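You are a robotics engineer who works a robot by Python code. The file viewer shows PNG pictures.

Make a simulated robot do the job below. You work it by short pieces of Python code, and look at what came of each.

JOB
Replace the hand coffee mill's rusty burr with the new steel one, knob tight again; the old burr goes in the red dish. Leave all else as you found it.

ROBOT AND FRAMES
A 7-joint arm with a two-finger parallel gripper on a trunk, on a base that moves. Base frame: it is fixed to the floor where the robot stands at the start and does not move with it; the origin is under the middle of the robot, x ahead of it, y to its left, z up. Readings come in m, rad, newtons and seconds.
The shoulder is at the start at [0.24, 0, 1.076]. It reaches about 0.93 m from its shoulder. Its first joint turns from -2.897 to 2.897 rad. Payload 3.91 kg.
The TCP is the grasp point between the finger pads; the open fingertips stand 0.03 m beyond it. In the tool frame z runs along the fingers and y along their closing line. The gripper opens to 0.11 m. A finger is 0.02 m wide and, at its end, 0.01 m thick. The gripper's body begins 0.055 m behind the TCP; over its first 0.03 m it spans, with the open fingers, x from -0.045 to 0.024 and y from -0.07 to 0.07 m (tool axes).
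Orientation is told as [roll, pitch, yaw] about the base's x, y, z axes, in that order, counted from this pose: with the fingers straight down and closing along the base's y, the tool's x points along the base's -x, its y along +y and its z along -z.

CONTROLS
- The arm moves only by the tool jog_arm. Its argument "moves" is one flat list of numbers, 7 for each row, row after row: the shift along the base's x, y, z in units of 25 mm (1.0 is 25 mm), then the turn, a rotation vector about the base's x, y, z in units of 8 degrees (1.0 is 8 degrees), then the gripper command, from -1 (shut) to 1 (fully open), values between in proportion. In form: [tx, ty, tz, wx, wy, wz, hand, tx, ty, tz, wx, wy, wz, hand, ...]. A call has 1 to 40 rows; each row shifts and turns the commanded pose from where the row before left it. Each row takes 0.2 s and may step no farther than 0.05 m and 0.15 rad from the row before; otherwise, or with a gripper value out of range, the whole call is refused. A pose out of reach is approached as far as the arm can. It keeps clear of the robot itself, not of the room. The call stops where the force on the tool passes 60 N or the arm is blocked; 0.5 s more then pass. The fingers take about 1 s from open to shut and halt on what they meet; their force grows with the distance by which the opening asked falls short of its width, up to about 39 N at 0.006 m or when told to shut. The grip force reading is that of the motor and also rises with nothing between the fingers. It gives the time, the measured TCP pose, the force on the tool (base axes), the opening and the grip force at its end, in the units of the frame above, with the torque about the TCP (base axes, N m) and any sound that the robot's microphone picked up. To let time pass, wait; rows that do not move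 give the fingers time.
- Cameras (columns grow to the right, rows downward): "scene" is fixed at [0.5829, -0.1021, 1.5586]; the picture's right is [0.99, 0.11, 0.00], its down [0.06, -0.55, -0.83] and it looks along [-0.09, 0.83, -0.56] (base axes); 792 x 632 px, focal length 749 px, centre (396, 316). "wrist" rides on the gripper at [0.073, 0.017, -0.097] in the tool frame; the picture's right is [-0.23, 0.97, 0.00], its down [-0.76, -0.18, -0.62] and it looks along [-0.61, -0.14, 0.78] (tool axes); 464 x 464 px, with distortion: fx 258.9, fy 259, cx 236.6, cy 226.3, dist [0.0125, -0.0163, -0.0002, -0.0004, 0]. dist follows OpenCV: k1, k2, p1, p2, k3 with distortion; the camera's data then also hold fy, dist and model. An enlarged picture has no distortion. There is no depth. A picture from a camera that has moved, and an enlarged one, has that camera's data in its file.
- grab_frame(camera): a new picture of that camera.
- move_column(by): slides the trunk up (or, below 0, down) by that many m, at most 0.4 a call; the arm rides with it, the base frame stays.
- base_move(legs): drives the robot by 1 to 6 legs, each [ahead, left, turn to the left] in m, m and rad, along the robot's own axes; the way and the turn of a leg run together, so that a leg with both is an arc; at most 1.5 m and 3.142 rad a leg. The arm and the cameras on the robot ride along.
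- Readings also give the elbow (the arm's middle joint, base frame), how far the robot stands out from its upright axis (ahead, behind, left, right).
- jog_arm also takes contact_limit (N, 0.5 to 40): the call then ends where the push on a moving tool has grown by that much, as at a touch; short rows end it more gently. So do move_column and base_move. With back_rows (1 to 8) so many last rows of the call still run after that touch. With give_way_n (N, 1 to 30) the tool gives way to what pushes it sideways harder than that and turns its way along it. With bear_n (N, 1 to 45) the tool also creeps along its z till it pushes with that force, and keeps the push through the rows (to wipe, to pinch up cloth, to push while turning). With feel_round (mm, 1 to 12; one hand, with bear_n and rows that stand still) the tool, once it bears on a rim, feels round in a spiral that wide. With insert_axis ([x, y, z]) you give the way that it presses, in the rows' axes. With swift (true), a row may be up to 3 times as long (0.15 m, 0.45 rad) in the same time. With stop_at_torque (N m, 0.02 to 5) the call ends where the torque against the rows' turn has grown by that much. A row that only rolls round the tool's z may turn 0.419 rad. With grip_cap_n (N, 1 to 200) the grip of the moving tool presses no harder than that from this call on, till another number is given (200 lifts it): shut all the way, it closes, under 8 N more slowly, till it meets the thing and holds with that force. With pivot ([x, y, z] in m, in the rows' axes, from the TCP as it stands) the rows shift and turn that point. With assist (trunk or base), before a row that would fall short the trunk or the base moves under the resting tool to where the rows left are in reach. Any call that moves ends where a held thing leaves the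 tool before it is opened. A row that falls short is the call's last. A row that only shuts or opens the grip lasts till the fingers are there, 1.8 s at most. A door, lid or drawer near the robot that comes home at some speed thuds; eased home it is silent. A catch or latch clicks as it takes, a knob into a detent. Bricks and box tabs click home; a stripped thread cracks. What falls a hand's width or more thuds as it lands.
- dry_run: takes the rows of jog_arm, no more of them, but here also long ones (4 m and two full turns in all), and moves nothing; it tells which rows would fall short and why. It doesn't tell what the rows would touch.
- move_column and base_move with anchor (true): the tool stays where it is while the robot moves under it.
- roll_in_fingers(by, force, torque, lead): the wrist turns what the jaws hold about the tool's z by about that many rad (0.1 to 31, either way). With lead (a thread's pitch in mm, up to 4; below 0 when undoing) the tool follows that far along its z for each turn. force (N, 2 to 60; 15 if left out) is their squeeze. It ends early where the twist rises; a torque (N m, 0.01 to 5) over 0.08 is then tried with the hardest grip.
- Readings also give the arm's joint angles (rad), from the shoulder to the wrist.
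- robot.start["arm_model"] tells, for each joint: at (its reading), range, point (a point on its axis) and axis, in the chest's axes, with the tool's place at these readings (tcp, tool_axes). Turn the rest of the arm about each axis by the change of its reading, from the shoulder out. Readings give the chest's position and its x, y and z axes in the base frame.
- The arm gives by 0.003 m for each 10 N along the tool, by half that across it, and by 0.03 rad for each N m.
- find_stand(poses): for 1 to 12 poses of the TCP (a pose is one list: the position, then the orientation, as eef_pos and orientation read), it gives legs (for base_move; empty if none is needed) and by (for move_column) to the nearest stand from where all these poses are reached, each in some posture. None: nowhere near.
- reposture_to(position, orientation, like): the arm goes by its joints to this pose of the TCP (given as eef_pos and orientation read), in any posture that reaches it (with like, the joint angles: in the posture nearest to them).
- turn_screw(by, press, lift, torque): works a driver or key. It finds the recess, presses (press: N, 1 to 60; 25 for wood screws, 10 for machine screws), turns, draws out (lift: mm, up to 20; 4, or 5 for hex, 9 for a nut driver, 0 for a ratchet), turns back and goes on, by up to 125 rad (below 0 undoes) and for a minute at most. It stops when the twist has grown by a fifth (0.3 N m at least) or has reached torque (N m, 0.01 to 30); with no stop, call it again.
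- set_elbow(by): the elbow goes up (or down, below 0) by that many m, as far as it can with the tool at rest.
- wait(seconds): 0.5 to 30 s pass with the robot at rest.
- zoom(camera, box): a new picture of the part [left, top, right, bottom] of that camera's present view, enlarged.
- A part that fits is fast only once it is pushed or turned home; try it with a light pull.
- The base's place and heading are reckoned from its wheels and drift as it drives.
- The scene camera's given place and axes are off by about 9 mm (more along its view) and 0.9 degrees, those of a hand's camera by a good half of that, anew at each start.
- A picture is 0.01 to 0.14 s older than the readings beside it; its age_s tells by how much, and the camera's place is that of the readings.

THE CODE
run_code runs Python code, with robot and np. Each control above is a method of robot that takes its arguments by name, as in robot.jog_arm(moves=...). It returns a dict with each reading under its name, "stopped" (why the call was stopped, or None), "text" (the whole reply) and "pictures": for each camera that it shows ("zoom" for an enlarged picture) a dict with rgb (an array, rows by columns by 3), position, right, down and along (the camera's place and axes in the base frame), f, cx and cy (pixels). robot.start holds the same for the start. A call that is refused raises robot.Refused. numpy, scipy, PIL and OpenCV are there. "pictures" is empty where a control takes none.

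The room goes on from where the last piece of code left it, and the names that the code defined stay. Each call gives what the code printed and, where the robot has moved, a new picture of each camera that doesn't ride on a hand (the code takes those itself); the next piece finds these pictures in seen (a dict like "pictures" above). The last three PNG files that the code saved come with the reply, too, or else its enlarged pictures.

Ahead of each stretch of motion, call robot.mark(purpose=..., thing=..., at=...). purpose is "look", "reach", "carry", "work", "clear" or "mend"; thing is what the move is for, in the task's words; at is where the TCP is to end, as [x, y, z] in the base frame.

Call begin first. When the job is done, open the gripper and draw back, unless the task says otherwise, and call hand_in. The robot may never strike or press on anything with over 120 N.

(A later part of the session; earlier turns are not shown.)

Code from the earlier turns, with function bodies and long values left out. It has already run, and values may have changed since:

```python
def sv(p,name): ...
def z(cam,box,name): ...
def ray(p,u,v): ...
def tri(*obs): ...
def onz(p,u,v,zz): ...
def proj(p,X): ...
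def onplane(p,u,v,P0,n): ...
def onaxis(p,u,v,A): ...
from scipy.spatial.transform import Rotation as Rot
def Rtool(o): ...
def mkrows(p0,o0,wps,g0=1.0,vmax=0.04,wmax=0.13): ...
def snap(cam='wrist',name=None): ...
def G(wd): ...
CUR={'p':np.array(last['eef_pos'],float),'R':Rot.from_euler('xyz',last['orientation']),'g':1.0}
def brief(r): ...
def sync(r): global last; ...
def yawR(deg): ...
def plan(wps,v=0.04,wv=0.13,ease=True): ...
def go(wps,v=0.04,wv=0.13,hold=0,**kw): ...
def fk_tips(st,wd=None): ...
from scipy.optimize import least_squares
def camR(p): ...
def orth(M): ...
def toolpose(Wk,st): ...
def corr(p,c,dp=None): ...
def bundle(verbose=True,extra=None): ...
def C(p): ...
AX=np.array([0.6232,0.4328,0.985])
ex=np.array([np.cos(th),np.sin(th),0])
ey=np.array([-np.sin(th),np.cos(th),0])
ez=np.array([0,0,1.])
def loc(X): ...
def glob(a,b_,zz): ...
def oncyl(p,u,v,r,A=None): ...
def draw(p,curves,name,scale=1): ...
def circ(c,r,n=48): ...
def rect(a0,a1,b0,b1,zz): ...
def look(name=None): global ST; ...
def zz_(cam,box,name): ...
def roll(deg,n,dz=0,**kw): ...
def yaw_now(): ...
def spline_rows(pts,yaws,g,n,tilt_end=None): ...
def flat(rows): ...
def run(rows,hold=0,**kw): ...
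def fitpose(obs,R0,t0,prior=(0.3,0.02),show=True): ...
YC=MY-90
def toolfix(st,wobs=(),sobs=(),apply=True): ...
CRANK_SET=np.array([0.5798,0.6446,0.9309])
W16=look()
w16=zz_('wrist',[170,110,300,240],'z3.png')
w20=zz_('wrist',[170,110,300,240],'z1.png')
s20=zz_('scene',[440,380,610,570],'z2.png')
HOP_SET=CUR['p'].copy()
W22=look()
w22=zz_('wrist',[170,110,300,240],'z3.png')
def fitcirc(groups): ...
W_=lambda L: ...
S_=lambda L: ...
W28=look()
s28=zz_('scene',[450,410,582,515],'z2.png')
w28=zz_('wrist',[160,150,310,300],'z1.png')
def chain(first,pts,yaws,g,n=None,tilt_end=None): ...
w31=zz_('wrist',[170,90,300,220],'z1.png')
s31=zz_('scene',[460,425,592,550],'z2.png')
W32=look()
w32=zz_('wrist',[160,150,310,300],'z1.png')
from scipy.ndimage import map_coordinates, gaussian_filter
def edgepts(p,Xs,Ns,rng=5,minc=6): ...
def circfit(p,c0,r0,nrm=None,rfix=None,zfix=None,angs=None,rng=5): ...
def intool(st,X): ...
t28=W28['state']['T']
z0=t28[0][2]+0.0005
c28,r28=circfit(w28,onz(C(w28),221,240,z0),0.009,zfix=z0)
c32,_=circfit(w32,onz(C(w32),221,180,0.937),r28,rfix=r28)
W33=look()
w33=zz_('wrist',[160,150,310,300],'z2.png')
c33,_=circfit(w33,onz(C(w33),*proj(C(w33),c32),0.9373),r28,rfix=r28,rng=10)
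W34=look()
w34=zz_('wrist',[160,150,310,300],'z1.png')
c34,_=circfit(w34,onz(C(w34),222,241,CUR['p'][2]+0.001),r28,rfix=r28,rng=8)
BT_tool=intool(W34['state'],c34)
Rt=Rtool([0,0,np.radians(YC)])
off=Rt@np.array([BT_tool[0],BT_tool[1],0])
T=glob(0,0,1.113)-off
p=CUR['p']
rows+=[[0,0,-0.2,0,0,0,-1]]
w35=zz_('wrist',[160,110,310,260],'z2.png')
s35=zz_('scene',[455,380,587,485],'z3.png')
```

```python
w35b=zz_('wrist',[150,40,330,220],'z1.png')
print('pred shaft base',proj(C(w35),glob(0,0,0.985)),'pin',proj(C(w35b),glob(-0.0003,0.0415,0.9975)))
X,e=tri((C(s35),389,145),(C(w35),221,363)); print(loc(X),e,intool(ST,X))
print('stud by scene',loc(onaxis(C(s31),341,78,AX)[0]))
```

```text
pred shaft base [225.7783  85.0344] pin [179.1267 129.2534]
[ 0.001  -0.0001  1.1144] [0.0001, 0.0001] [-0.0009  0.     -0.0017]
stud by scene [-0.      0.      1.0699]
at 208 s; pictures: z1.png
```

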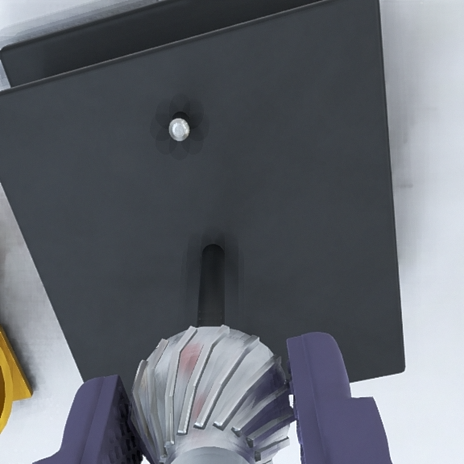

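```python
p=CUR['p']-ex*0.0008
r=go([((p[0],p[1],1.106),None,-1,0.004),((p[0],p[1],1.07),None,-1,0.005)],contact_limit=6)
W36=look(); w36=zz_('wrist',[160,150,310,300],'z2.png'); s36=zz_('scene',[455,410,587,515],'z3.png')
```

```text
{'clock': 209.9, 'stopped': None, 'eef_pos': [0.6238, 0.4333, 1.0693], 'orientation': [0.002, 0.002, -1.135], 'force': [1.1, -0.7, -1.2], 'torque': [-0.01, -0.02, -0.01], 'grip_width': 0.037, 'finger_force': 21.4, 'joint angles': [0.565, 1.97, -1.438, 1.614, 1.979, -1.674, 2.234]}
  > joints allow a turn about the tool's z of: [0.873, -5.236]
  err mm [ 0.7675 -0.3697 -0.7   ] deg [-0.0969 -0.0746  0.0453]
  pose [0.6238 0.4341 1.0691] [  0.0677   0.117  -65.035 ] cam-vs-eef [ 0.   1.6 -0.5]
at 210 s; pictures: scene, z2.png, z3.png
```

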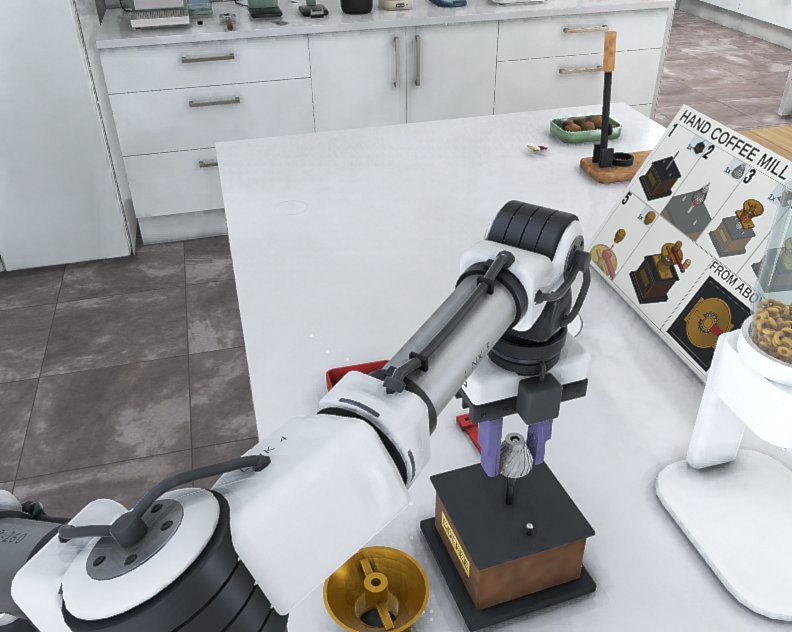

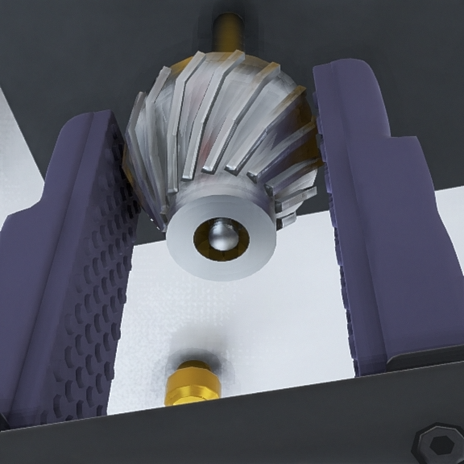

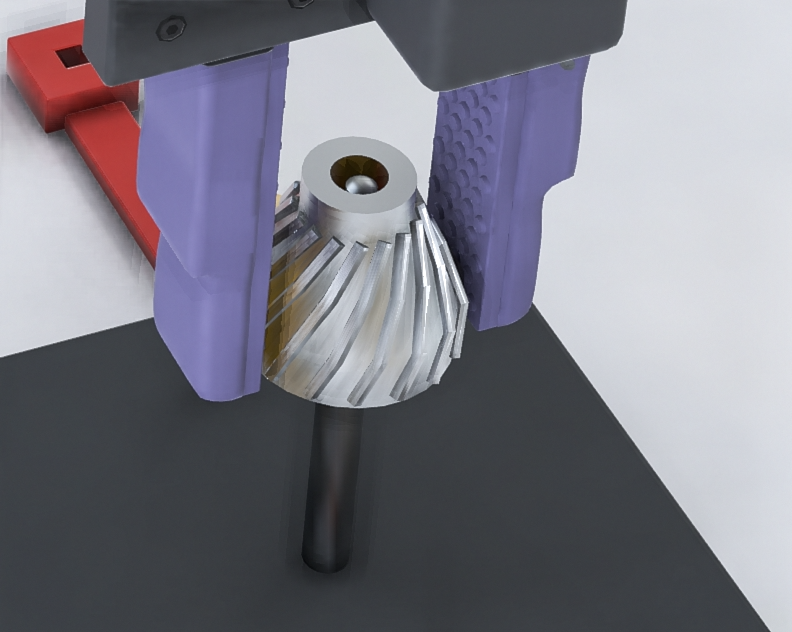

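```python
p=CUR['p']
r=go([((p[0],p[1],1.026),None,-1,0.005),((p[0],p[1],1.015),None,-1,0.002)],contact_limit=5)
W37=look(); w37=zz_('wrist',[160,150,310,300],'z2.png'); s37=zz_('scene',[450,430,582,535],'z3.png')
```

```text
{'clock': 213.9, 'stopped': "stopped in row 15: the force on the tool changed by as much as was asked; the commanded pose now lies on the row's line, as far along as the tool got", 'eef_pos': [0.6222, 0.436, 1.018], 'orientation': [0.002, 0.004, -1.135], 'force': [-0.9, 1.3, -0.1], 'torque': [0.01, -0.05, 0.01], 'grip_width': 0.037, 'finger_force': 21.7, 'joint angles': [0.574, 1.913, -1.499, 1.681, 1.92, -1.597, 2.26]}
  > joints allow a turn about the tool's z of: [0.873, -5.236]
  > stopped in row 15: the force on the tool changed by as much as was asked; the commanded pose now lies on the row's line, as far along as the tool got
  err mm [-1.6223  1.889   3.    ] deg [0.1215 0.0048 0.0041]
  pose [0.6218 0.4355 1.0184] [  0.0614   0.24   -65.0441] cam-vs-eef [-0.8 -1.1  0.9]
at 214 s; pictures: scene, z2.png, z3.png
```

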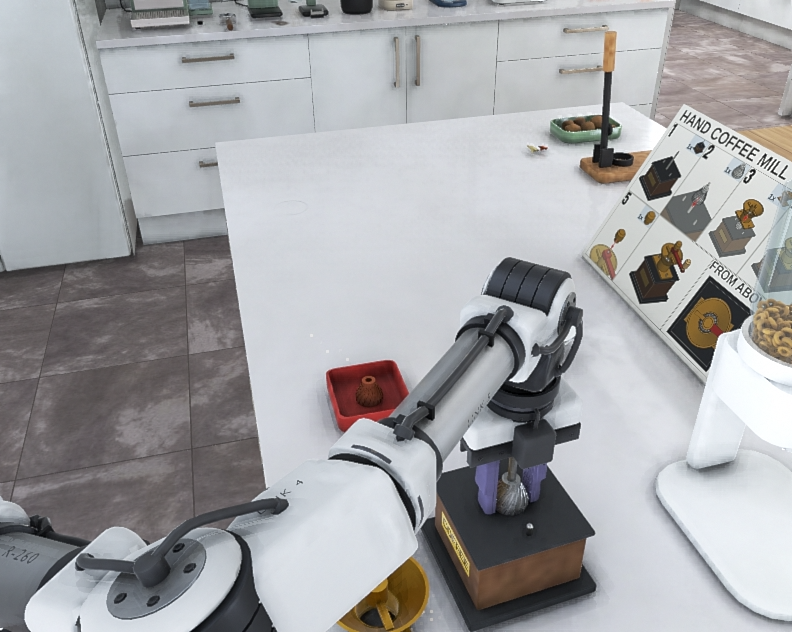

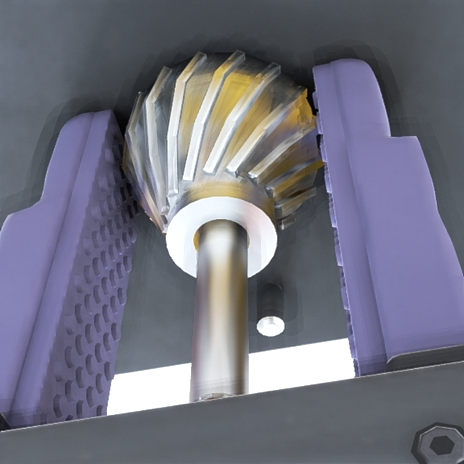

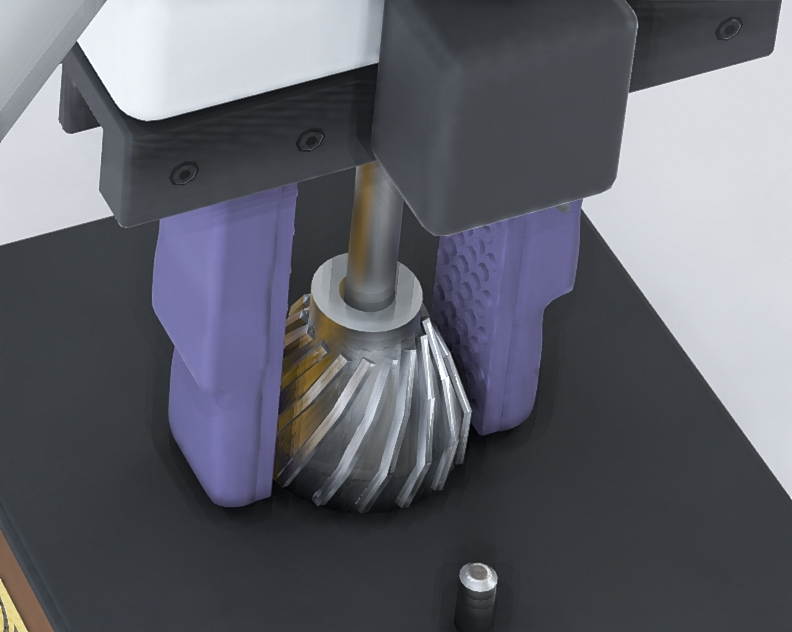

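```python
robot.mark(purpose='clear',thing='new steel burr',at=[0.6232,0.4328,1.115])
r=go([(CUR['p'],None,G(0.047))],hold=1)
robot.mark(purpose='reach',thing='hopper',at=[float(x) for x in HOP_SET])
p=CUR['p']; H=HOP_SET
rows=chain([((p[0],p[1],1.108),None,G(0.047),0.023)],[glob(-0.012,-0.002,1.122),glob(-0.10,-0.02,1.10),(H[0],H[1],1.035),(H[0],H[1],1.01)],[yaw_now()]+[-65.4]*4,[G(0.047),G(0.047),G(0.031),G(0.031),G(0.031)],9)
rows+=[[0,0,-0.45,0,0,0,G(0.031)],[0,0,-0.35,0,0,0,G(0.031)]]
print(np.array([loc(q) for q in CUR['p']+np.cumsum(np.array(rows)[:,:3]*0.025,axis=0)]))
print(len(rows),robot.dry_run(moves=flat(rows))['text'])
```

```text
{'clock': 214.6, 'stopped': None, 'eef_pos': [0.6222, 0.4361, 1.018], 'orientation': [-0.001, -0.006, -1.134], 'force': [-0.5, 0.0, 0.1], 'torque': [0.0, -0.01, 0.02], 'grip_width': 0.047, 'finger_force': 0.1, 'joint angles': [0.571, 1.916, -1.503, 1.679, 1.918, -1.602, 2.262]}
  > mean force: [-0.16, 0.16, 0.1]
  > joints allow a turn about the tool's z of: [0.873, -5.236]
  err mm [ 0.3963  0.6443 -0.4393] deg [-0.5792 -0.139   0.0706]
[[ 0.0005  0.0034  1.0405]
 [ 0.0005  0.0034  1.063 ]
 [ 0.0005  0.0034  1.0855]
 [ 0.0005  0.0034  1.108 ]
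 [-0.0157 -0.0032  1.1219]
 [-0.0381 -0.0089  1.1191]
 [-0.0637 -0.0137  1.1132]
 [-0.088  -0.0178  1.1053]
 [-0.1076 -0.0215  1.0955]
 [-0.1272 -0.0254  1.0788]
 [-0.1432 -0.0286  1.0571]
 [-0.1496 -0.0298  1.0344]
 [-0.1496 -0.0298  1.01  ]
 [-0.1496 -0.0298  0.9988]
 [-0.1496 -0.0298  0.99  ]]
15 every row is in reach
at 215 s; pictures: scene
```

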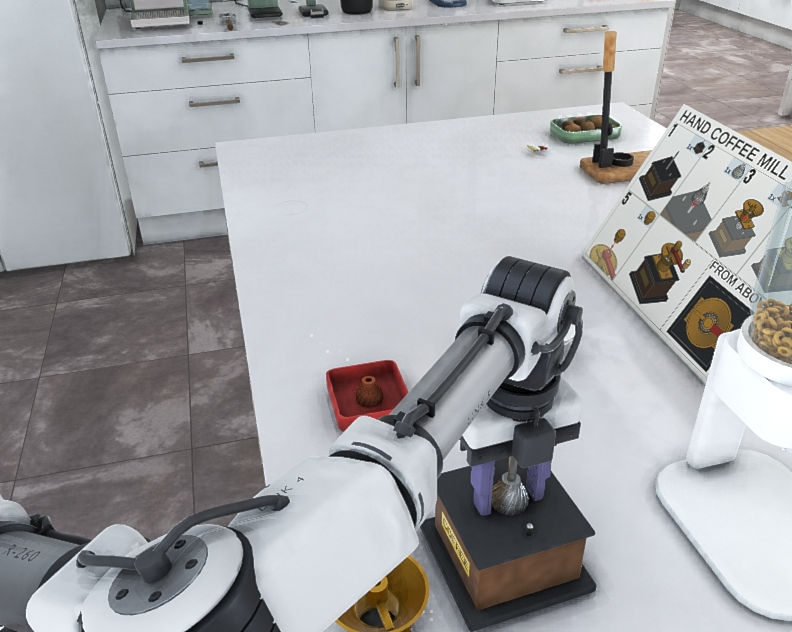

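```python
r=run(rows,hold=1)
W38=look(); w38=zz_('wrist',[170,110,300,240],'z1.png'); s38=zz_('scene',[310,527,442,632],'z2.png')
zt=W22['state']['T'][0][2]-0.0106
h22,rh=circfit(w22,onz(C(w22),220,366,zt),0.011,zfix=zt,rng=8); print(intool(W22['state'],h22))
h38,_=circfit(w38,h22,rh,rfix=rh,rng=14); print(intool(W38['state'],h38))
```

```text
{'clock': 218.0, 'stopped': None, 'eef_pos': [0.4996, 0.3413, 0.9909], 'orientation': [-0.002, 0.008, -1.142], 'force': [0.1, -0.3, 0.3], 'torque': [-0.01, 0.0, 0.03], 'grip_width': 0.031, 'finger_force': 0.1, 'joint angles': [0.976, 1.799, -1.335, 2.197, 1.901, -1.62, 2.4]}
  > joints allow a turn about the tool's z of: [0.698, -5.411]
  pose [0.5004 0.3411 0.991 ] [ -0.1431   0.4477 -65.4421] cam-vs-eef [ 1.7 -0.3  0.2]
  circle [0.5002 0.3419 0.9677] 0.01096 n 59 mad 0.33
[-0.0008 -0.0003  0.0106]
  circle [0.5    0.3426 0.9667] 0.01096 n 60 mad 0.33
[0.0013 0.0003 0.0243]
at 218 s; pictures: scene, z1.png, z2.png
```

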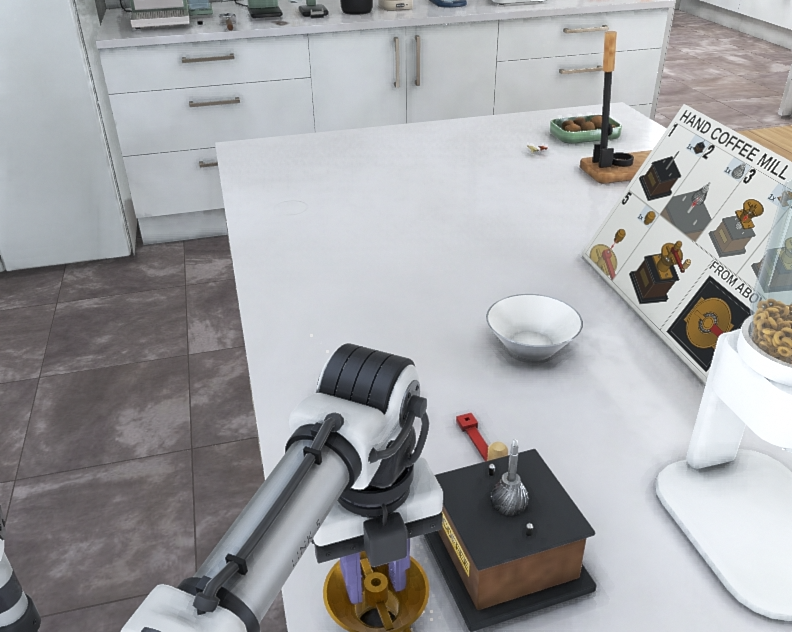

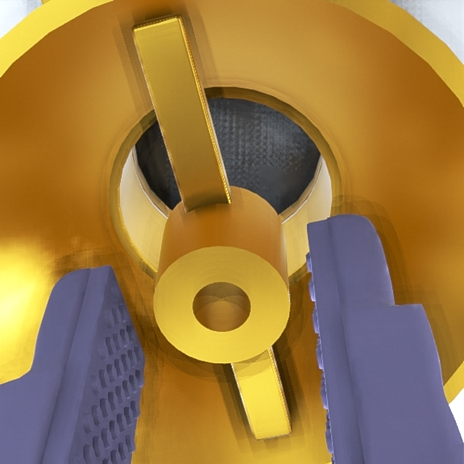

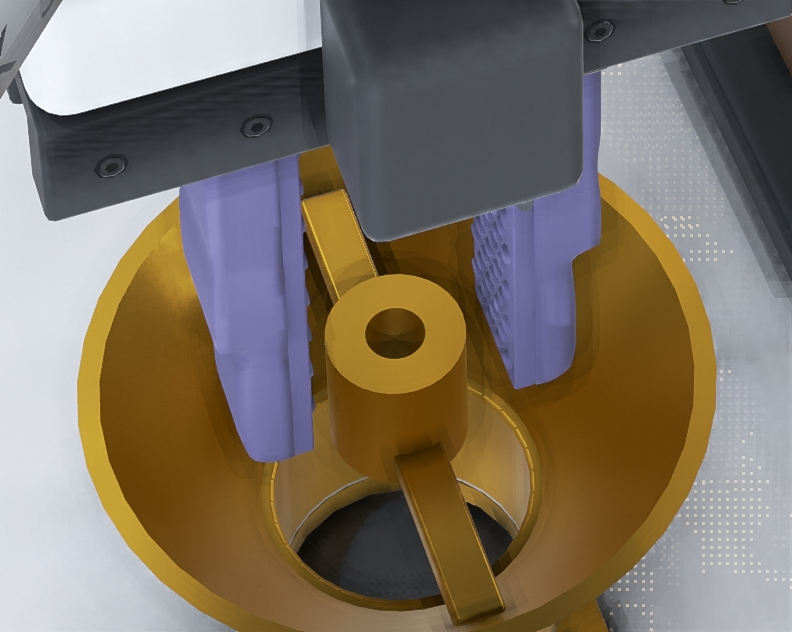

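```python
r=go([((0.5002,0.3421,0.9778),Rot.from_euler('xyz',np.radians([-0.1,0.3,-65.4])),G(0.027),0.007)])
r=go([(CUR['p'],None,-1)],hold=3,grip_cap_n=200)
W39=look(); w39=zz_('wrist',[170,110,300,240],'z1.png'); w39b=zz_('wrist',[100,30,380,310],'z3.png'); s39=zz_('scene',[310,527,442,632],'z2.png')
h39,_=circfit(w39,onz(C(w39),220,366,0.9675),rh,rfix=rh,rng=14,angs=list(range(60,170,4))+list(range(240,350,4))); HT_tool=intool(W39['state'],h39); print(HT_tool)
print(np.abs(s39['rgb'].astype(int)-s38['rgb']).mean())
```

```text
{'clock': 219.0, 'stopped': None, 'eef_pos': [0.4994, 0.3435, 0.9774], 'orientation': [-0.004, 0.007, -1.14], 'force': [0.9, -0.1, 0.2], 'torque': [0.02, 0.0, -0.01], 'grip_width': 0.0272, 'finger_force': 0.0, 'joint angles': [0.967, 1.784, -1.365, 2.208, 1.869, -1.602, 2.41]}
  > joints allow a turn about the tool's z of: [0.698, -5.411]
  err mm [-0.8  1.4 -0.4] deg [0.038  0.1596 0.0836]
{'clock': 220.4, 'stopped': None, 'eef_pos': [0.4993, 0.3435, 0.9774], 'orientation': [-0.002, 0.007, -1.14], 'force': [-1.1, -1.2, -0.4], 'torque': [0.0, 0.02, -0.01], 'grip_width': 0.0215, 'finger_force': 39.2, 'joint angles': [0.969, 1.784, -1.365, 2.21, 1.869, -1.602, 2.41]}
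  > mean force: [-0.23, -0.3, 0.01]
  > joints allow a turn about the tool's z of: [0.698, -5.411]
  err mm [-0.1  0.   0. ] deg [ 0.0479 -0.1041 -0.0008]
  pose [0.4998 0.3433 0.9777] [ -0.1414   0.4021 -65.3823] cam-vs-eef [ 1.  -0.4  0.6]
  circle [0.5    0.3422 0.967 ] 0.01096 n 55 mad 0.04
[-0.0012 -0.0003  0.0107]
22.752660438775944
at 220 s; pictures: scene, z1.png, z3.png, z2.png
```

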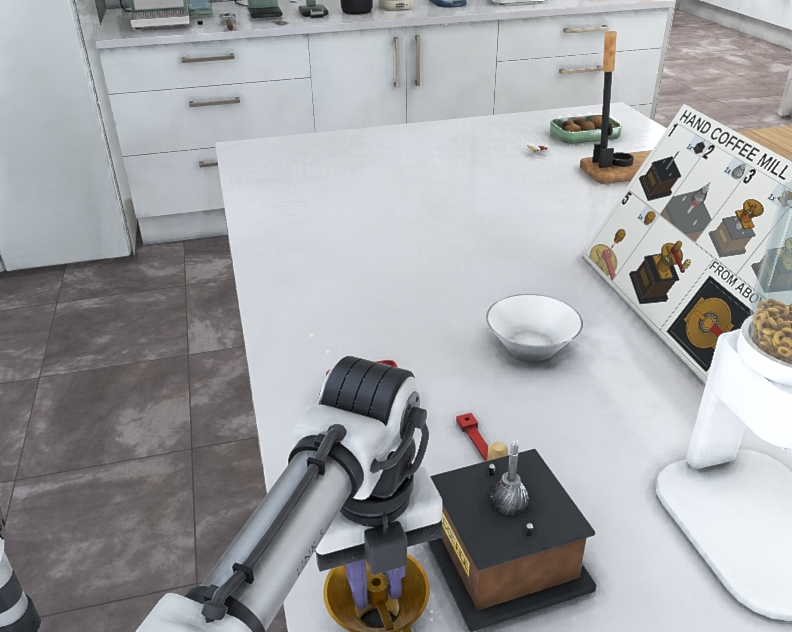

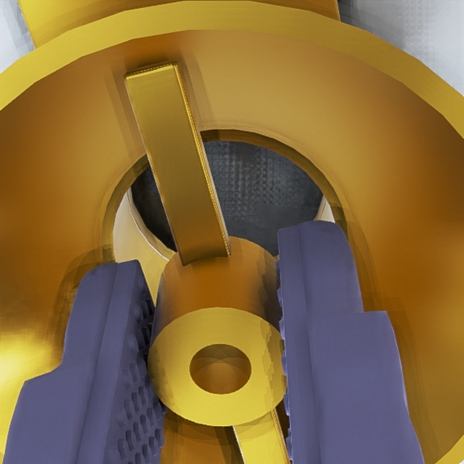

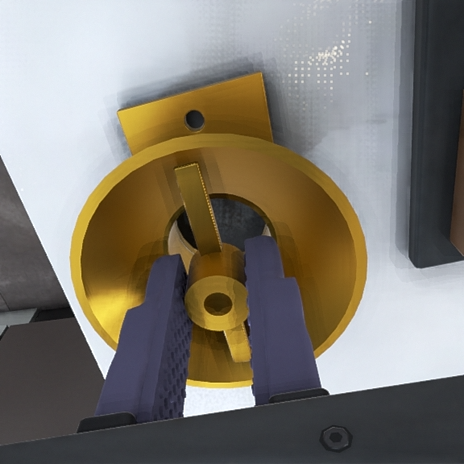

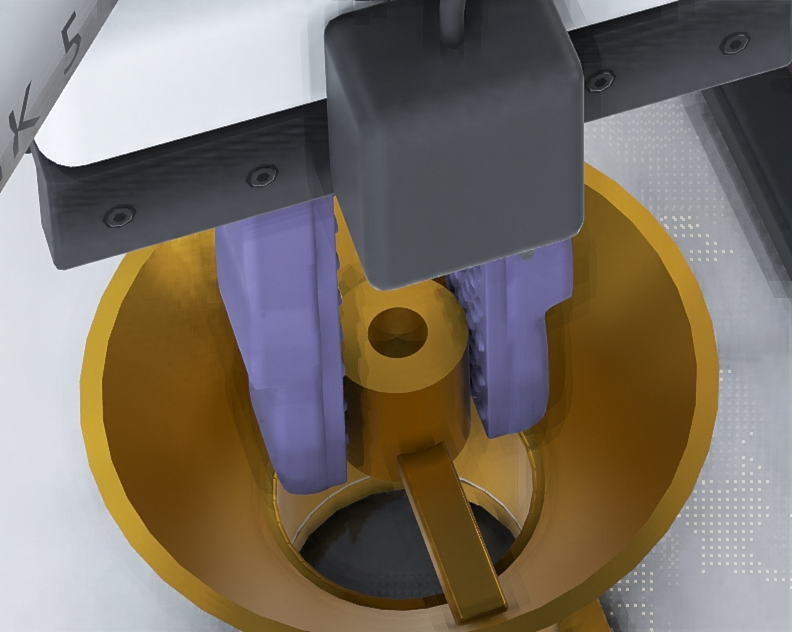

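```python
T=glob(0.0002,0.0011,1.065)
robot.mark(purpose='carry',thing='hopper: back onto shaft and pins',at=[float(x) for x in T])
p=CUR['p']; tl=(CUR['R']*yawR(yaw_now()).inv()).as_rotvec()*0.7
rows=spline_rows([(p[0],p[1],1.0),(p[0],p[1],1.05),glob(-0.14,-0.028,1.125),glob(-0.07,-0.013,1.168),(T[0],T[1],1.168)],[yaw_now()]+[-65.3]*5,-1,14,tilt_end=tl)
rows+=[[0,0,x,0,0,0,-1] for x in (-0.3,-0.6,-0.6,-0.5,-0.3)]
print(np.array([loc(q) for q in CUR['p']+np.cumsum(np.array(rows)[:,:3]*0.025,axis=0)]))
print(len(rows),robot.dry_run(moves=flat(rows))['text'])
```

```text
[[-0.1496 -0.0292  0.9994]
 [-0.1496 -0.0292  1.021 ]
 [-0.1496 -0.0292  1.0427]
 [-0.1492 -0.0292  1.0649]
 [-0.1471 -0.0289  1.0885]
 [-0.1437 -0.0285  1.1104]
 [-0.139  -0.0278  1.1275]
 [-0.1268 -0.0254  1.1428]
 [-0.1071 -0.021   1.1566]
 [-0.0846 -0.0161  1.1658]
 [-0.0639 -0.0117  1.168 ]
 [-0.0435 -0.0076  1.168 ]
 [-0.0221 -0.0033  1.168 ]
 [ 0.0002  0.0011  1.168 ]
 [ 0.0002  0.0011  1.1605]
 [ 0.0002  0.0011  1.1455]
 [ 0.0002  0.0011  1.1305]
 [ 0.0002  0.0011  1.118 ]
 [ 0.0002  0.0011  1.1105]]
19 every row is in reach
at 220 s; pictures: scene
```

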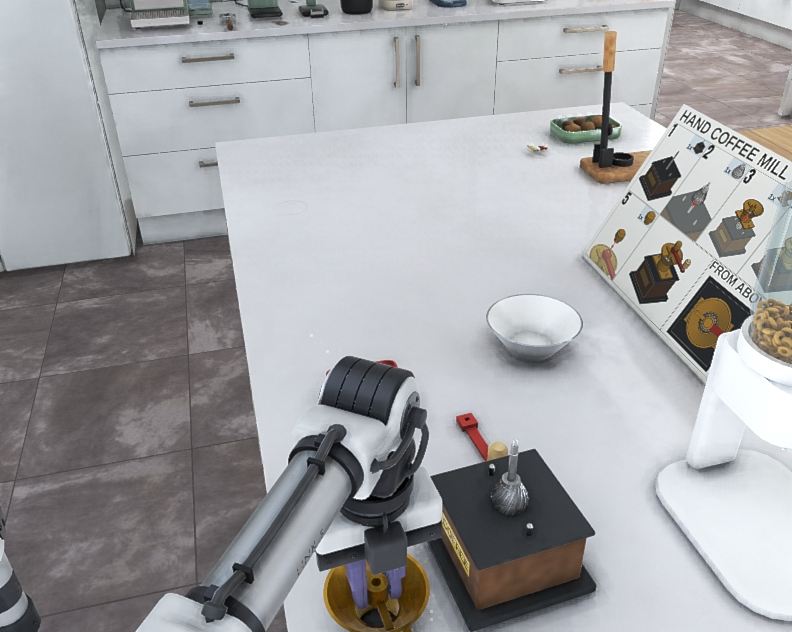

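```python
r=run(rows,hold=1)
W40=look(); w40=zz_('wrist',[170,110,300,240],'z1.png'); s40=zz_('scene',[440,380,610,570],'z2.png'); s40b=zz_('scene',[455,385,587,490],'z3.png')
```

```text
{'clock': 224.6, 'stopped': None, 'eef_pos': [0.6208, 0.4335, 1.1093], 'orientation': [0.003, 0.005, -1.142], 'force': [-0.3, -0.5, -3.0], 'torque': [0.01, 0.02, -0.02], 'grip_width': 0.0215, 'finger_force': 38.8, 'joint angles': [0.548, 1.969, -1.346, 1.557, 1.976, -1.778, 2.241]}
  > joints allow a turn about the tool's z of: [0.873, -5.236]
  pose [0.6207 0.4335 1.1098] [  0.2264   0.2837 -65.4313] cam-vs-eef [-0.2 -0.   1.1]
at 225 s; pictures: scene, z1.png, z2.png, z3.png
```

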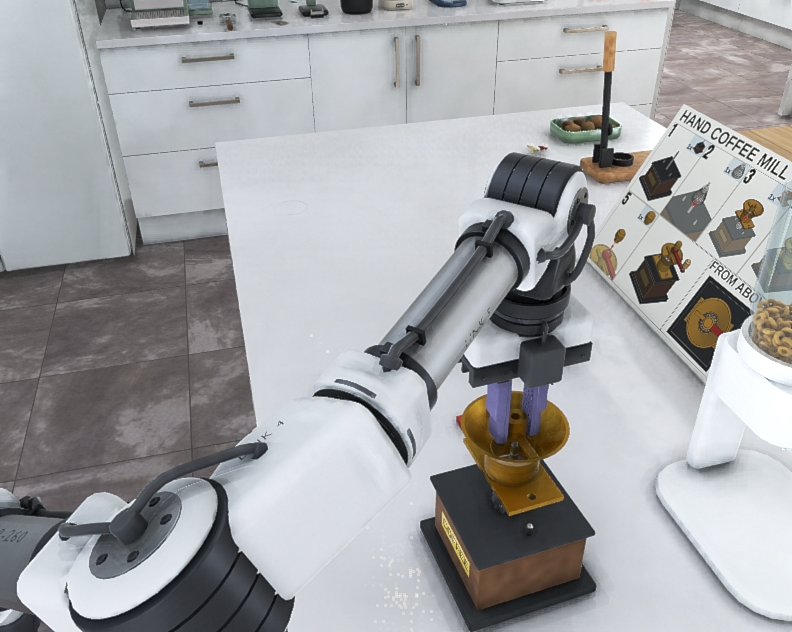

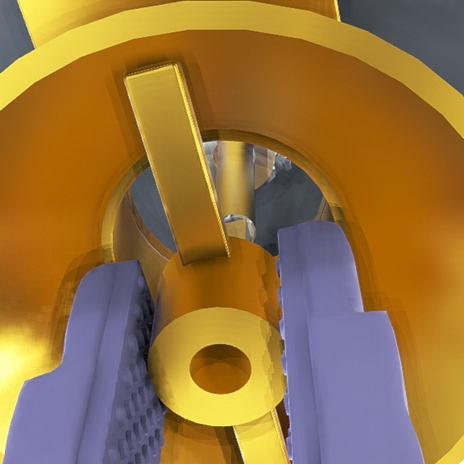

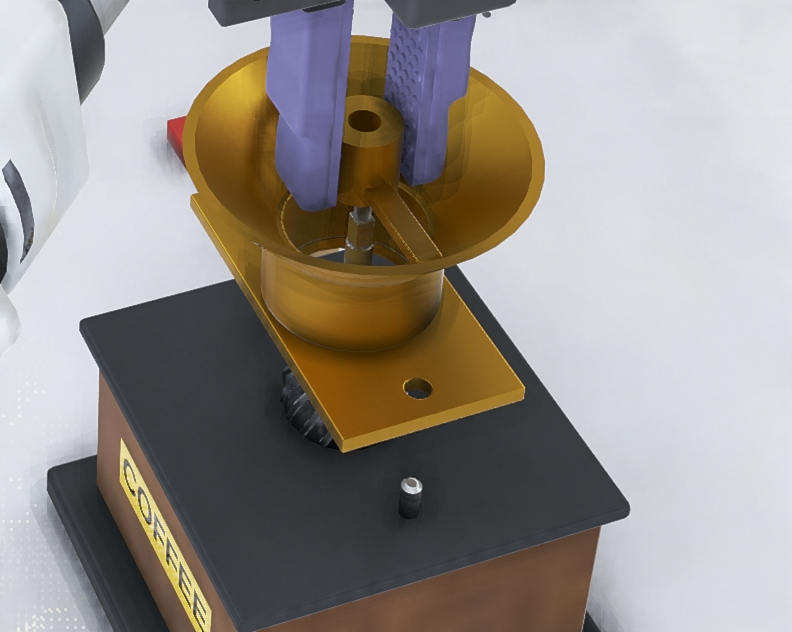

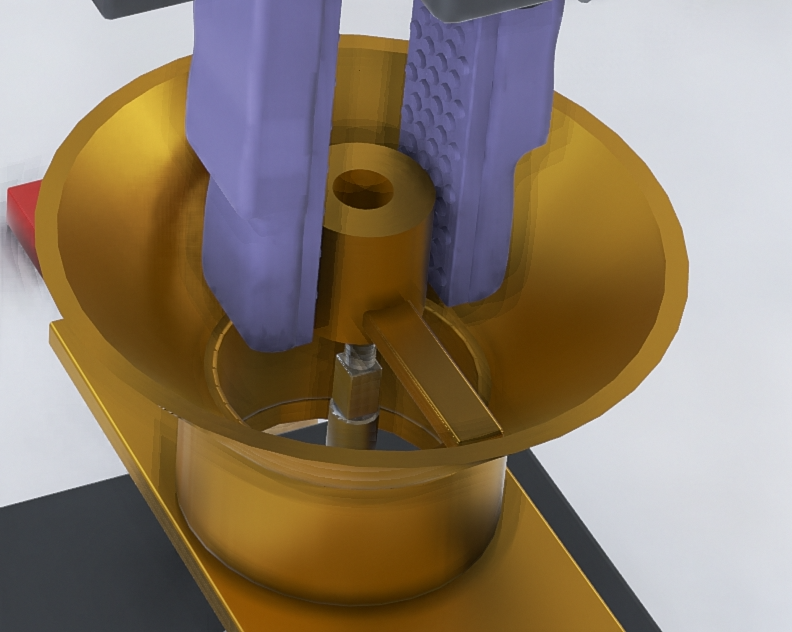

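```python
w40b=zz_('wrist',[100,30,380,310],'z1.png')
print('pred',proj(C(w40),glob(0,0,1.054)),[proj(C(w40b),glob(a,b_,0.985)) for a,b_ in [(-0.0615,0.0611),(0.0611,0.0609)]],proj(C(w40b),glob(-0.0003,0.0415,0.9975)))
X,e=tri((C(s40b),363,189),(C(w40),220,368)); print('hub top',loc(X),e,intool(ST,X))
zp=X[2]-(1.0546-0.9914)
A_=[onz(C(s40),*q,zp) for q in [(343,441),(524,390),(191,195),(417,388)]]; print([loc(q) for q in A_])
d=loc(A_[2])-loc(A_[0]); print('heading',np.degrees(np.arctan2(-d[0],d[1])))
X20,e=tri((C(s20),369,147),(C(w20),220,367)); print('at removal',loc(X20))
A_=[onz(C(s20),*q,X20[2]-(1.0546-0.9914)) for q in [(347,466),(527,414),(196,218),(421,413)]]; print([loc(q) for q in A_])
```

```text
pred [235.5989 231.4867] [array([67.6874, 85.6433]), array([330.366,  10.851])] [203.1732 102.4573]
hub top [-0.0018  0.0009  1.0996] [0.0003, 0.0003] [-0.0008  0.0001  0.0102]
[array([-0.0291, -0.0512,  1.0364]), array([ 0.0259, -0.0518,  1.0364]), array([-0.0294,  0.0518,  1.0364]), array([-0.0015, -0.041 ,  1.0364])]
heading 0.17238891578011845
at removal [-0.0004 -0.0011  1.0912]
[array([-0.0282, -0.053 ,  1.028 ]), array([ 0.027 , -0.0533,  1.028 ]), array([-0.0282,  0.0501,  1.028 ]), array([-0.0005, -0.043 ,  1.028 ])]
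at 225 s; pictures: z1.png
```

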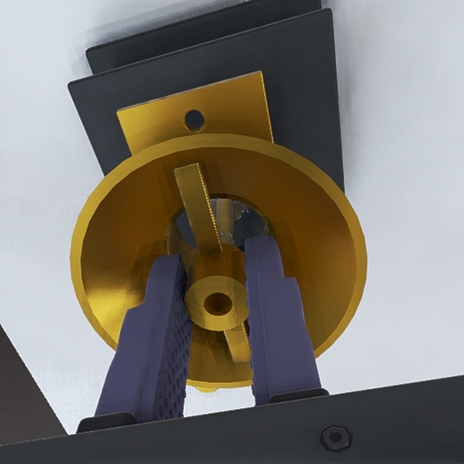

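```python
p=CUR['p']+ex*0.0015-ey*0.0006
r=go([((p[0],p[1],1.106),None,-1,0.002),((p[0],p[1],1.081),None,-1,0.004)],contact_limit=6)
W41=look(); w41=zz_('wrist',[170,110,300,240],'z1.png'); s41=zz_('scene',[440,400,610,570],'z2.png'); w41b=zz_('wrist',[170,50,270,150],'z3.png')
```

```text
{'clock': 227.1, 'stopped': None, 'eef_pos': [0.6234, 0.4326, 1.0803], 'orientation': [0.001, 0.005, -1.141], 'force': [-0.8, 2.0, -4.2], 'torque': [0.08, 0.05, 0.0], 'grip_width': 0.0215, 'finger_force': 38.6, 'joint angles': [0.559, 1.937, -1.384, 1.597, 1.95, -1.731, 2.248]}
  > joints allow a turn about the tool's z of: [0.873, -5.236]
  err mm [ 1.0701 -0.9632 -0.7   ] deg [-0.0679  0.155   0.0577]
  pose [0.6235 0.4324 1.0803] [  0.0957   0.252  -65.3428] cam-vs-eef [ 0.2 -0.4  0.1]
at 227 s; pictures: scene, z1.png, z2.png, z3.png
```

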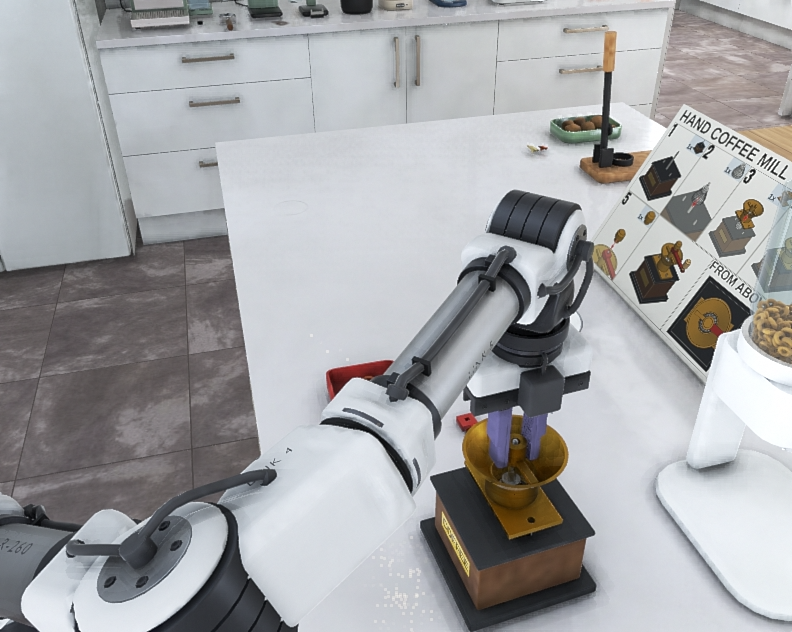

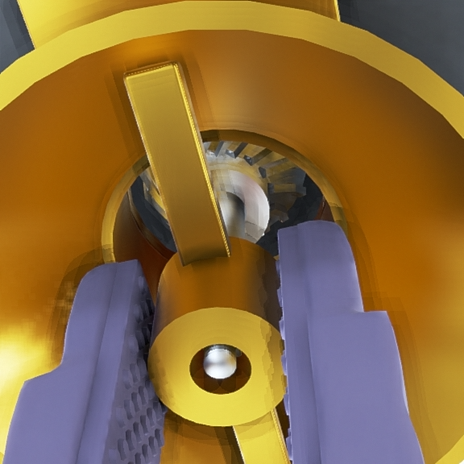

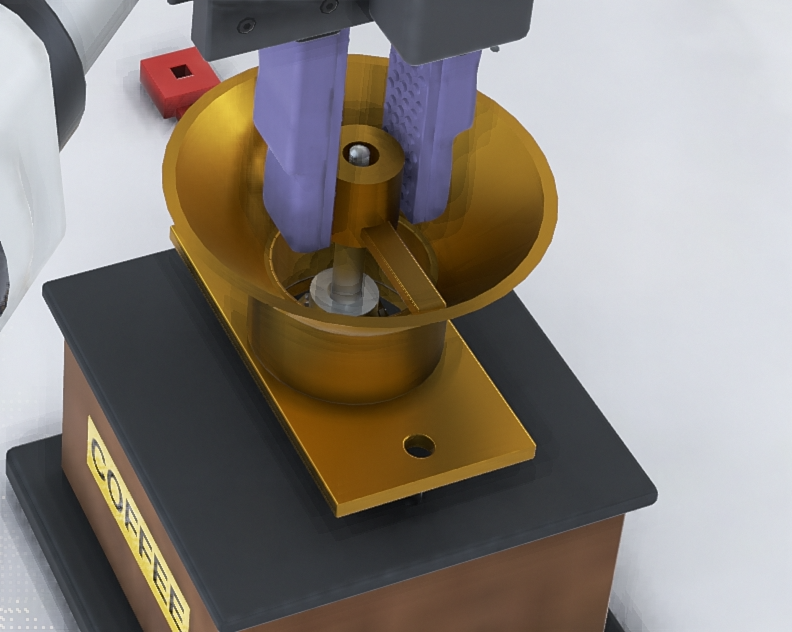

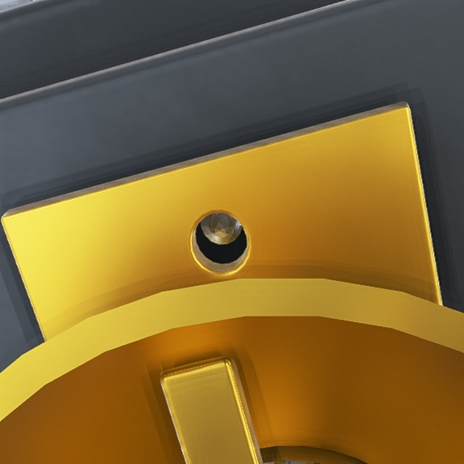

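```python
p=CUR['p']+ey*0.0005
r=go([((p[0],p[1],1.078),None,-1,0.002),((p[0],p[1],1.061),None,-1,0.0025)],contact_limit=7)
W42=look(); w42=zz_('wrist',[100,30,380,310],'z1.png'); s42=zz_('scene',[455,410,590,550],'z2.png')
```

```text
{'clock': 229.7, 'stopped': "stopped in row 9: the force on the tool changed by as much as was asked; the commanded pose now lies on the row's line, as far along as the tool got", 'eef_pos': [0.623, 0.4335, 1.065], 'orientation': [0.0, 0.001, -1.14], 'force': [-0.5, 0.5, -1.6], 'torque': [0.05, 0.03, -0.02], 'grip_width': 0.0215, 'finger_force': 38.9, 'joint angles': [0.559, 1.916, -1.398, 1.618, 1.927, -1.717, 2.258]}
  > joints allow a turn about the tool's z of: [0.873, -5.236]
  > stopped in row 9: the force on the tool changed by as much as was asked; the commanded pose now lies on the row's line, as far along as the tool got
  err mm [-0.291   0.6558  4.    ] deg [-0.2169  0.0057  0.0259]
  pose [0.6241 0.4336 1.0651] [  0.0034   0.0367 -65.3146] cam-vs-eef [2.1 0.2 0.2]
at 230 s; pictures: scene, z1.png, z2.png
```

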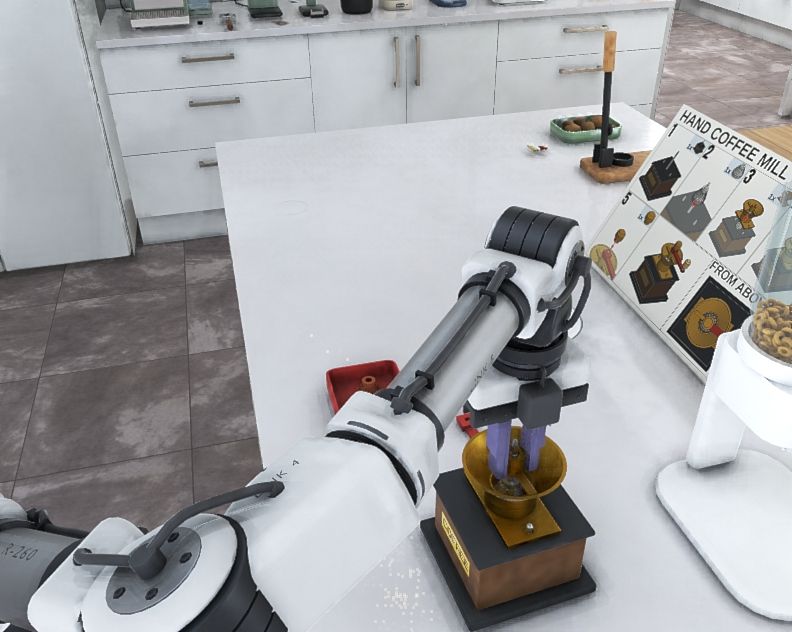

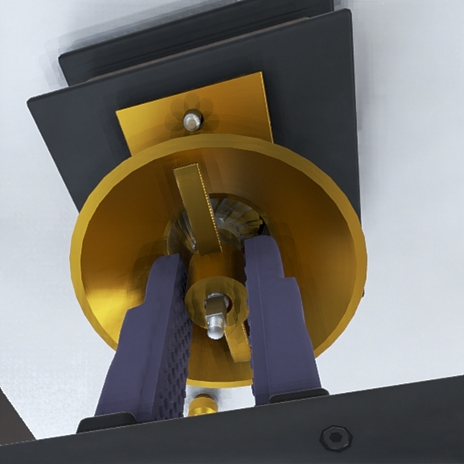

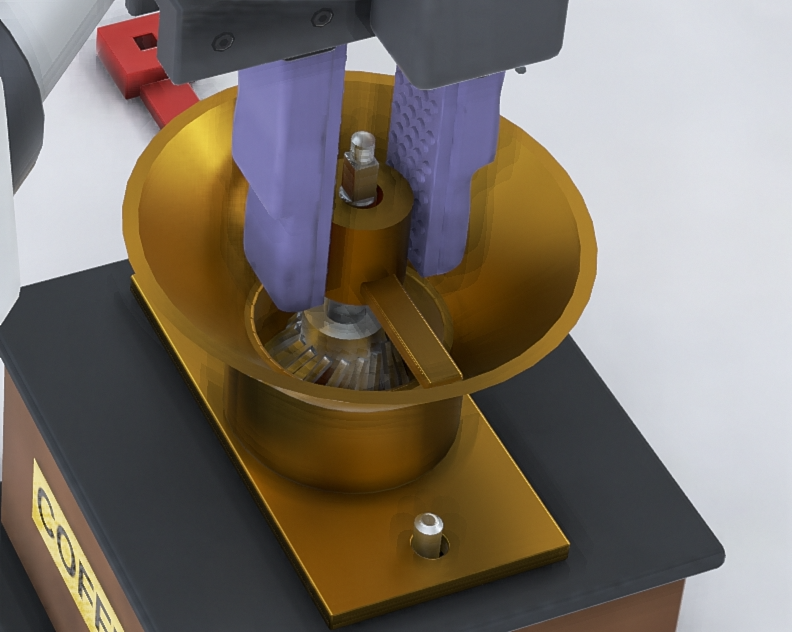

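```python
robot.mark(purpose='clear',thing='hopper',at=[0.6232,0.4335,1.115])
r=go([(CUR['p'],None,G(0.032))],hold=1)
robot.mark(purpose='reach',thing='crank',at=[float(x) for x in CRANK_SET])
p=CUR['p']; H=CRANK_SET
rows=chain([((p[0],p[1],1.105),None,G(0.032),0.02)],[glob(0.003,0.015,1.118),glob(0.035,0.15,1.08),(H[0],H[1],1.0),(H[0],H[1],0.97)],[yaw_now()]+[-65.0]*4,G(0.032),10)
rows+=[[0,0,-0.6,0,0,0,G(0.032)],[0,0,-0.4,0,0,0,G(0.032)]]
print(len(rows),robot.dry_run(moves=flat(rows))['text'])
r=run(rows,hold=1)
W43=look(); w43=zz_('wrist',[170,110,300,240],'z1.png'); s43=zz_('scene',[440,390,590,550],'z2.png')
```

```text
{'clock': 230.4, 'stopped': None, 'eef_pos': [0.6236, 0.4312, 1.0658], 'orientation': [0.0, 0.001, -1.14], 'force': [0.0, -0.1, -0.7], 'torque': [0.0, -0.01, -0.01], 'grip_width': 0.0314, 'finger_force': 0.0, 'joint angles': [0.56, 1.916, -1.398, 1.618, 1.927, -1.717, 2.257]}
  > mean force: [-0.25, 0.23, -0.39]
  > joints allow a turn about the tool's z of: [0.873, -5.236]
  err mm [-0.4743 -2.389   0.7113] deg [ 0.0173  0.0117 -0.0026]
14 every row is in reach
{'clock': 233.6, 'stopped': None, 'eef_pos': [0.5794, 0.6458, 0.9412], 'orientation': [0.0, 0.0, -1.133], 'force': [0.3, 1.0, -0.6], 'torque': [0.01, 0.01, 0.01], 'grip_width': 0.0314, 'finger_force': 0.0, 'joint angles': [0.051, 1.784, -1.628, 1.47, 1.789, -1.536, 2.541]}
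  > joints allow a turn about the tool's z of: [0.524, -5.411]
  pose [0.58   0.6452 0.9423] [  0.0491  -0.0348 -64.932 ] cam-vs-eef [ 1.2 -1.3  2.3]
at 234 s; pictures: scene, z1.png, z2.png
```

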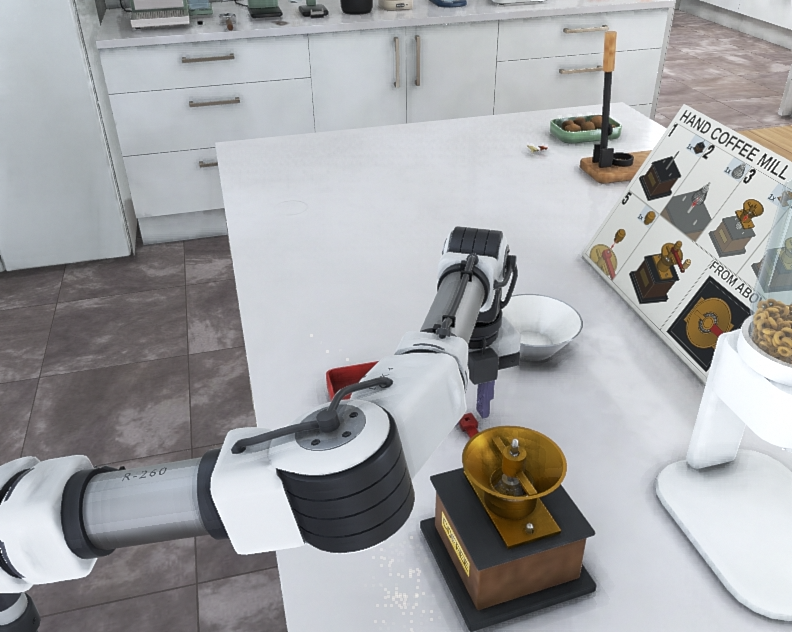

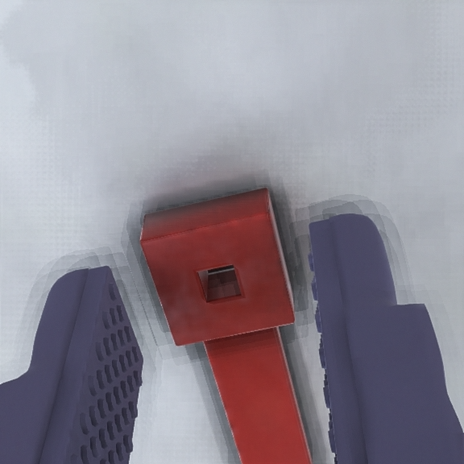

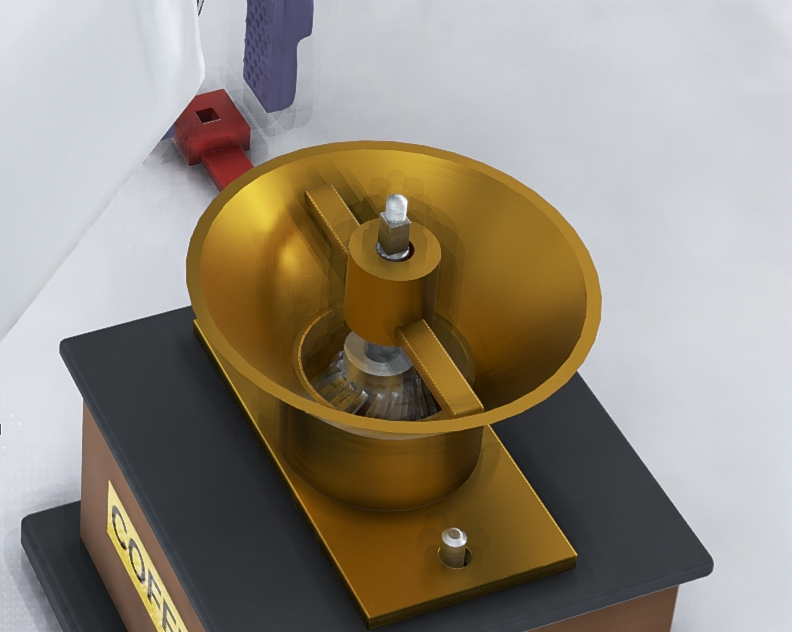

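```python
ref=[onz(C(w16),174,389,0.9085),onz(C(w16),301,365,0.9085),onz(C(w16),141,253,0.899),onz(C(w16),272,224,0.899)]
print(np.linalg.norm(ref[0]-ref[1]),np.linalg.norm(ref[2]-ref[3]),np.mean(ref,0))
toolfix(ST,[(w43,X,*q) for X,q in zip(ref,[(175,346),(295,323),(145,216),(267,188)])])
T16=W16['state']['T'][0]; print(CUR['p'],T16)
d=T16-CUR['p']; tgt=CUR['p']+np.array([d[0]*0.7,d[1]*0.7,d[2]+0.0004])
r=go([(tgt,None,G(0.027),0.004)],contact_limit=5)
r=go([(CUR['p'],None,-1)],hold=3,grip_cap_n=30)
W44=look(); w44=zz_('wrist',[170,110,300,240],'z1.png')
```

```text
0.021831150277629642 0.021894538516853038 [0.5796 0.644  0.9038]
  fix mm [ 0.01 -0.84  0.55] deg [-0.01  0.    0.  ] res [ 0.1  0.1  0.1 -0.3 -0.7  0.3  0.4  0.2] -> loc [0.0499 0.21   0.9429]
[0.58   0.6443 0.9429] [0.5795 0.6448 0.9308]
{'clock': 234.8, 'stopped': None, 'eef_pos': [0.5805, 0.6462, 0.9329], 'orientation': [0.0, 0.0, -1.133], 'force': [-0.2, -0.2, 0.4], 'torque': [0.01, 0.0, 0.0], 'grip_width': 0.0266, 'finger_force': 0.1, 'joint angles': [0.047, 1.778, -1.653, 1.47, 1.785, -1.511, 2.541]}
  > joints allow a turn about the tool's z of: [0.524, -5.411]
  err mm [0.8357 1.5689 1.6798] deg [0.0176 0.0558 0.0118]
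{'clock': 236.4, 'stopped': None, 'eef_pos': [0.5804, 0.6462, 0.9329], 'orientation': [0.0, 0.0, -1.133], 'force': [0.2, -0.1, 0.5], 'torque': [0.01, -0.02, 0.02], 'grip_width': 0.0215, 'finger_force': 26.1, 'joint angles': [0.047, 1.778, -1.653, 1.47, 1.785, -1.511, 2.541]}
  > mean force: [0.01, -0.01, 0.04]
  > joints allow a turn about the tool's z of: [0.524, -5.411]
  err mm [-0.1  0.   0. ] deg [0. 0. 0.]
  pose [0.5812 0.6459 0.9329] [  0.0355  -0.0235 -64.9323] cam-vs-eef [ 1.7 -0.7 -0.1]
at 236 s; pictures: scene, z1.png
```

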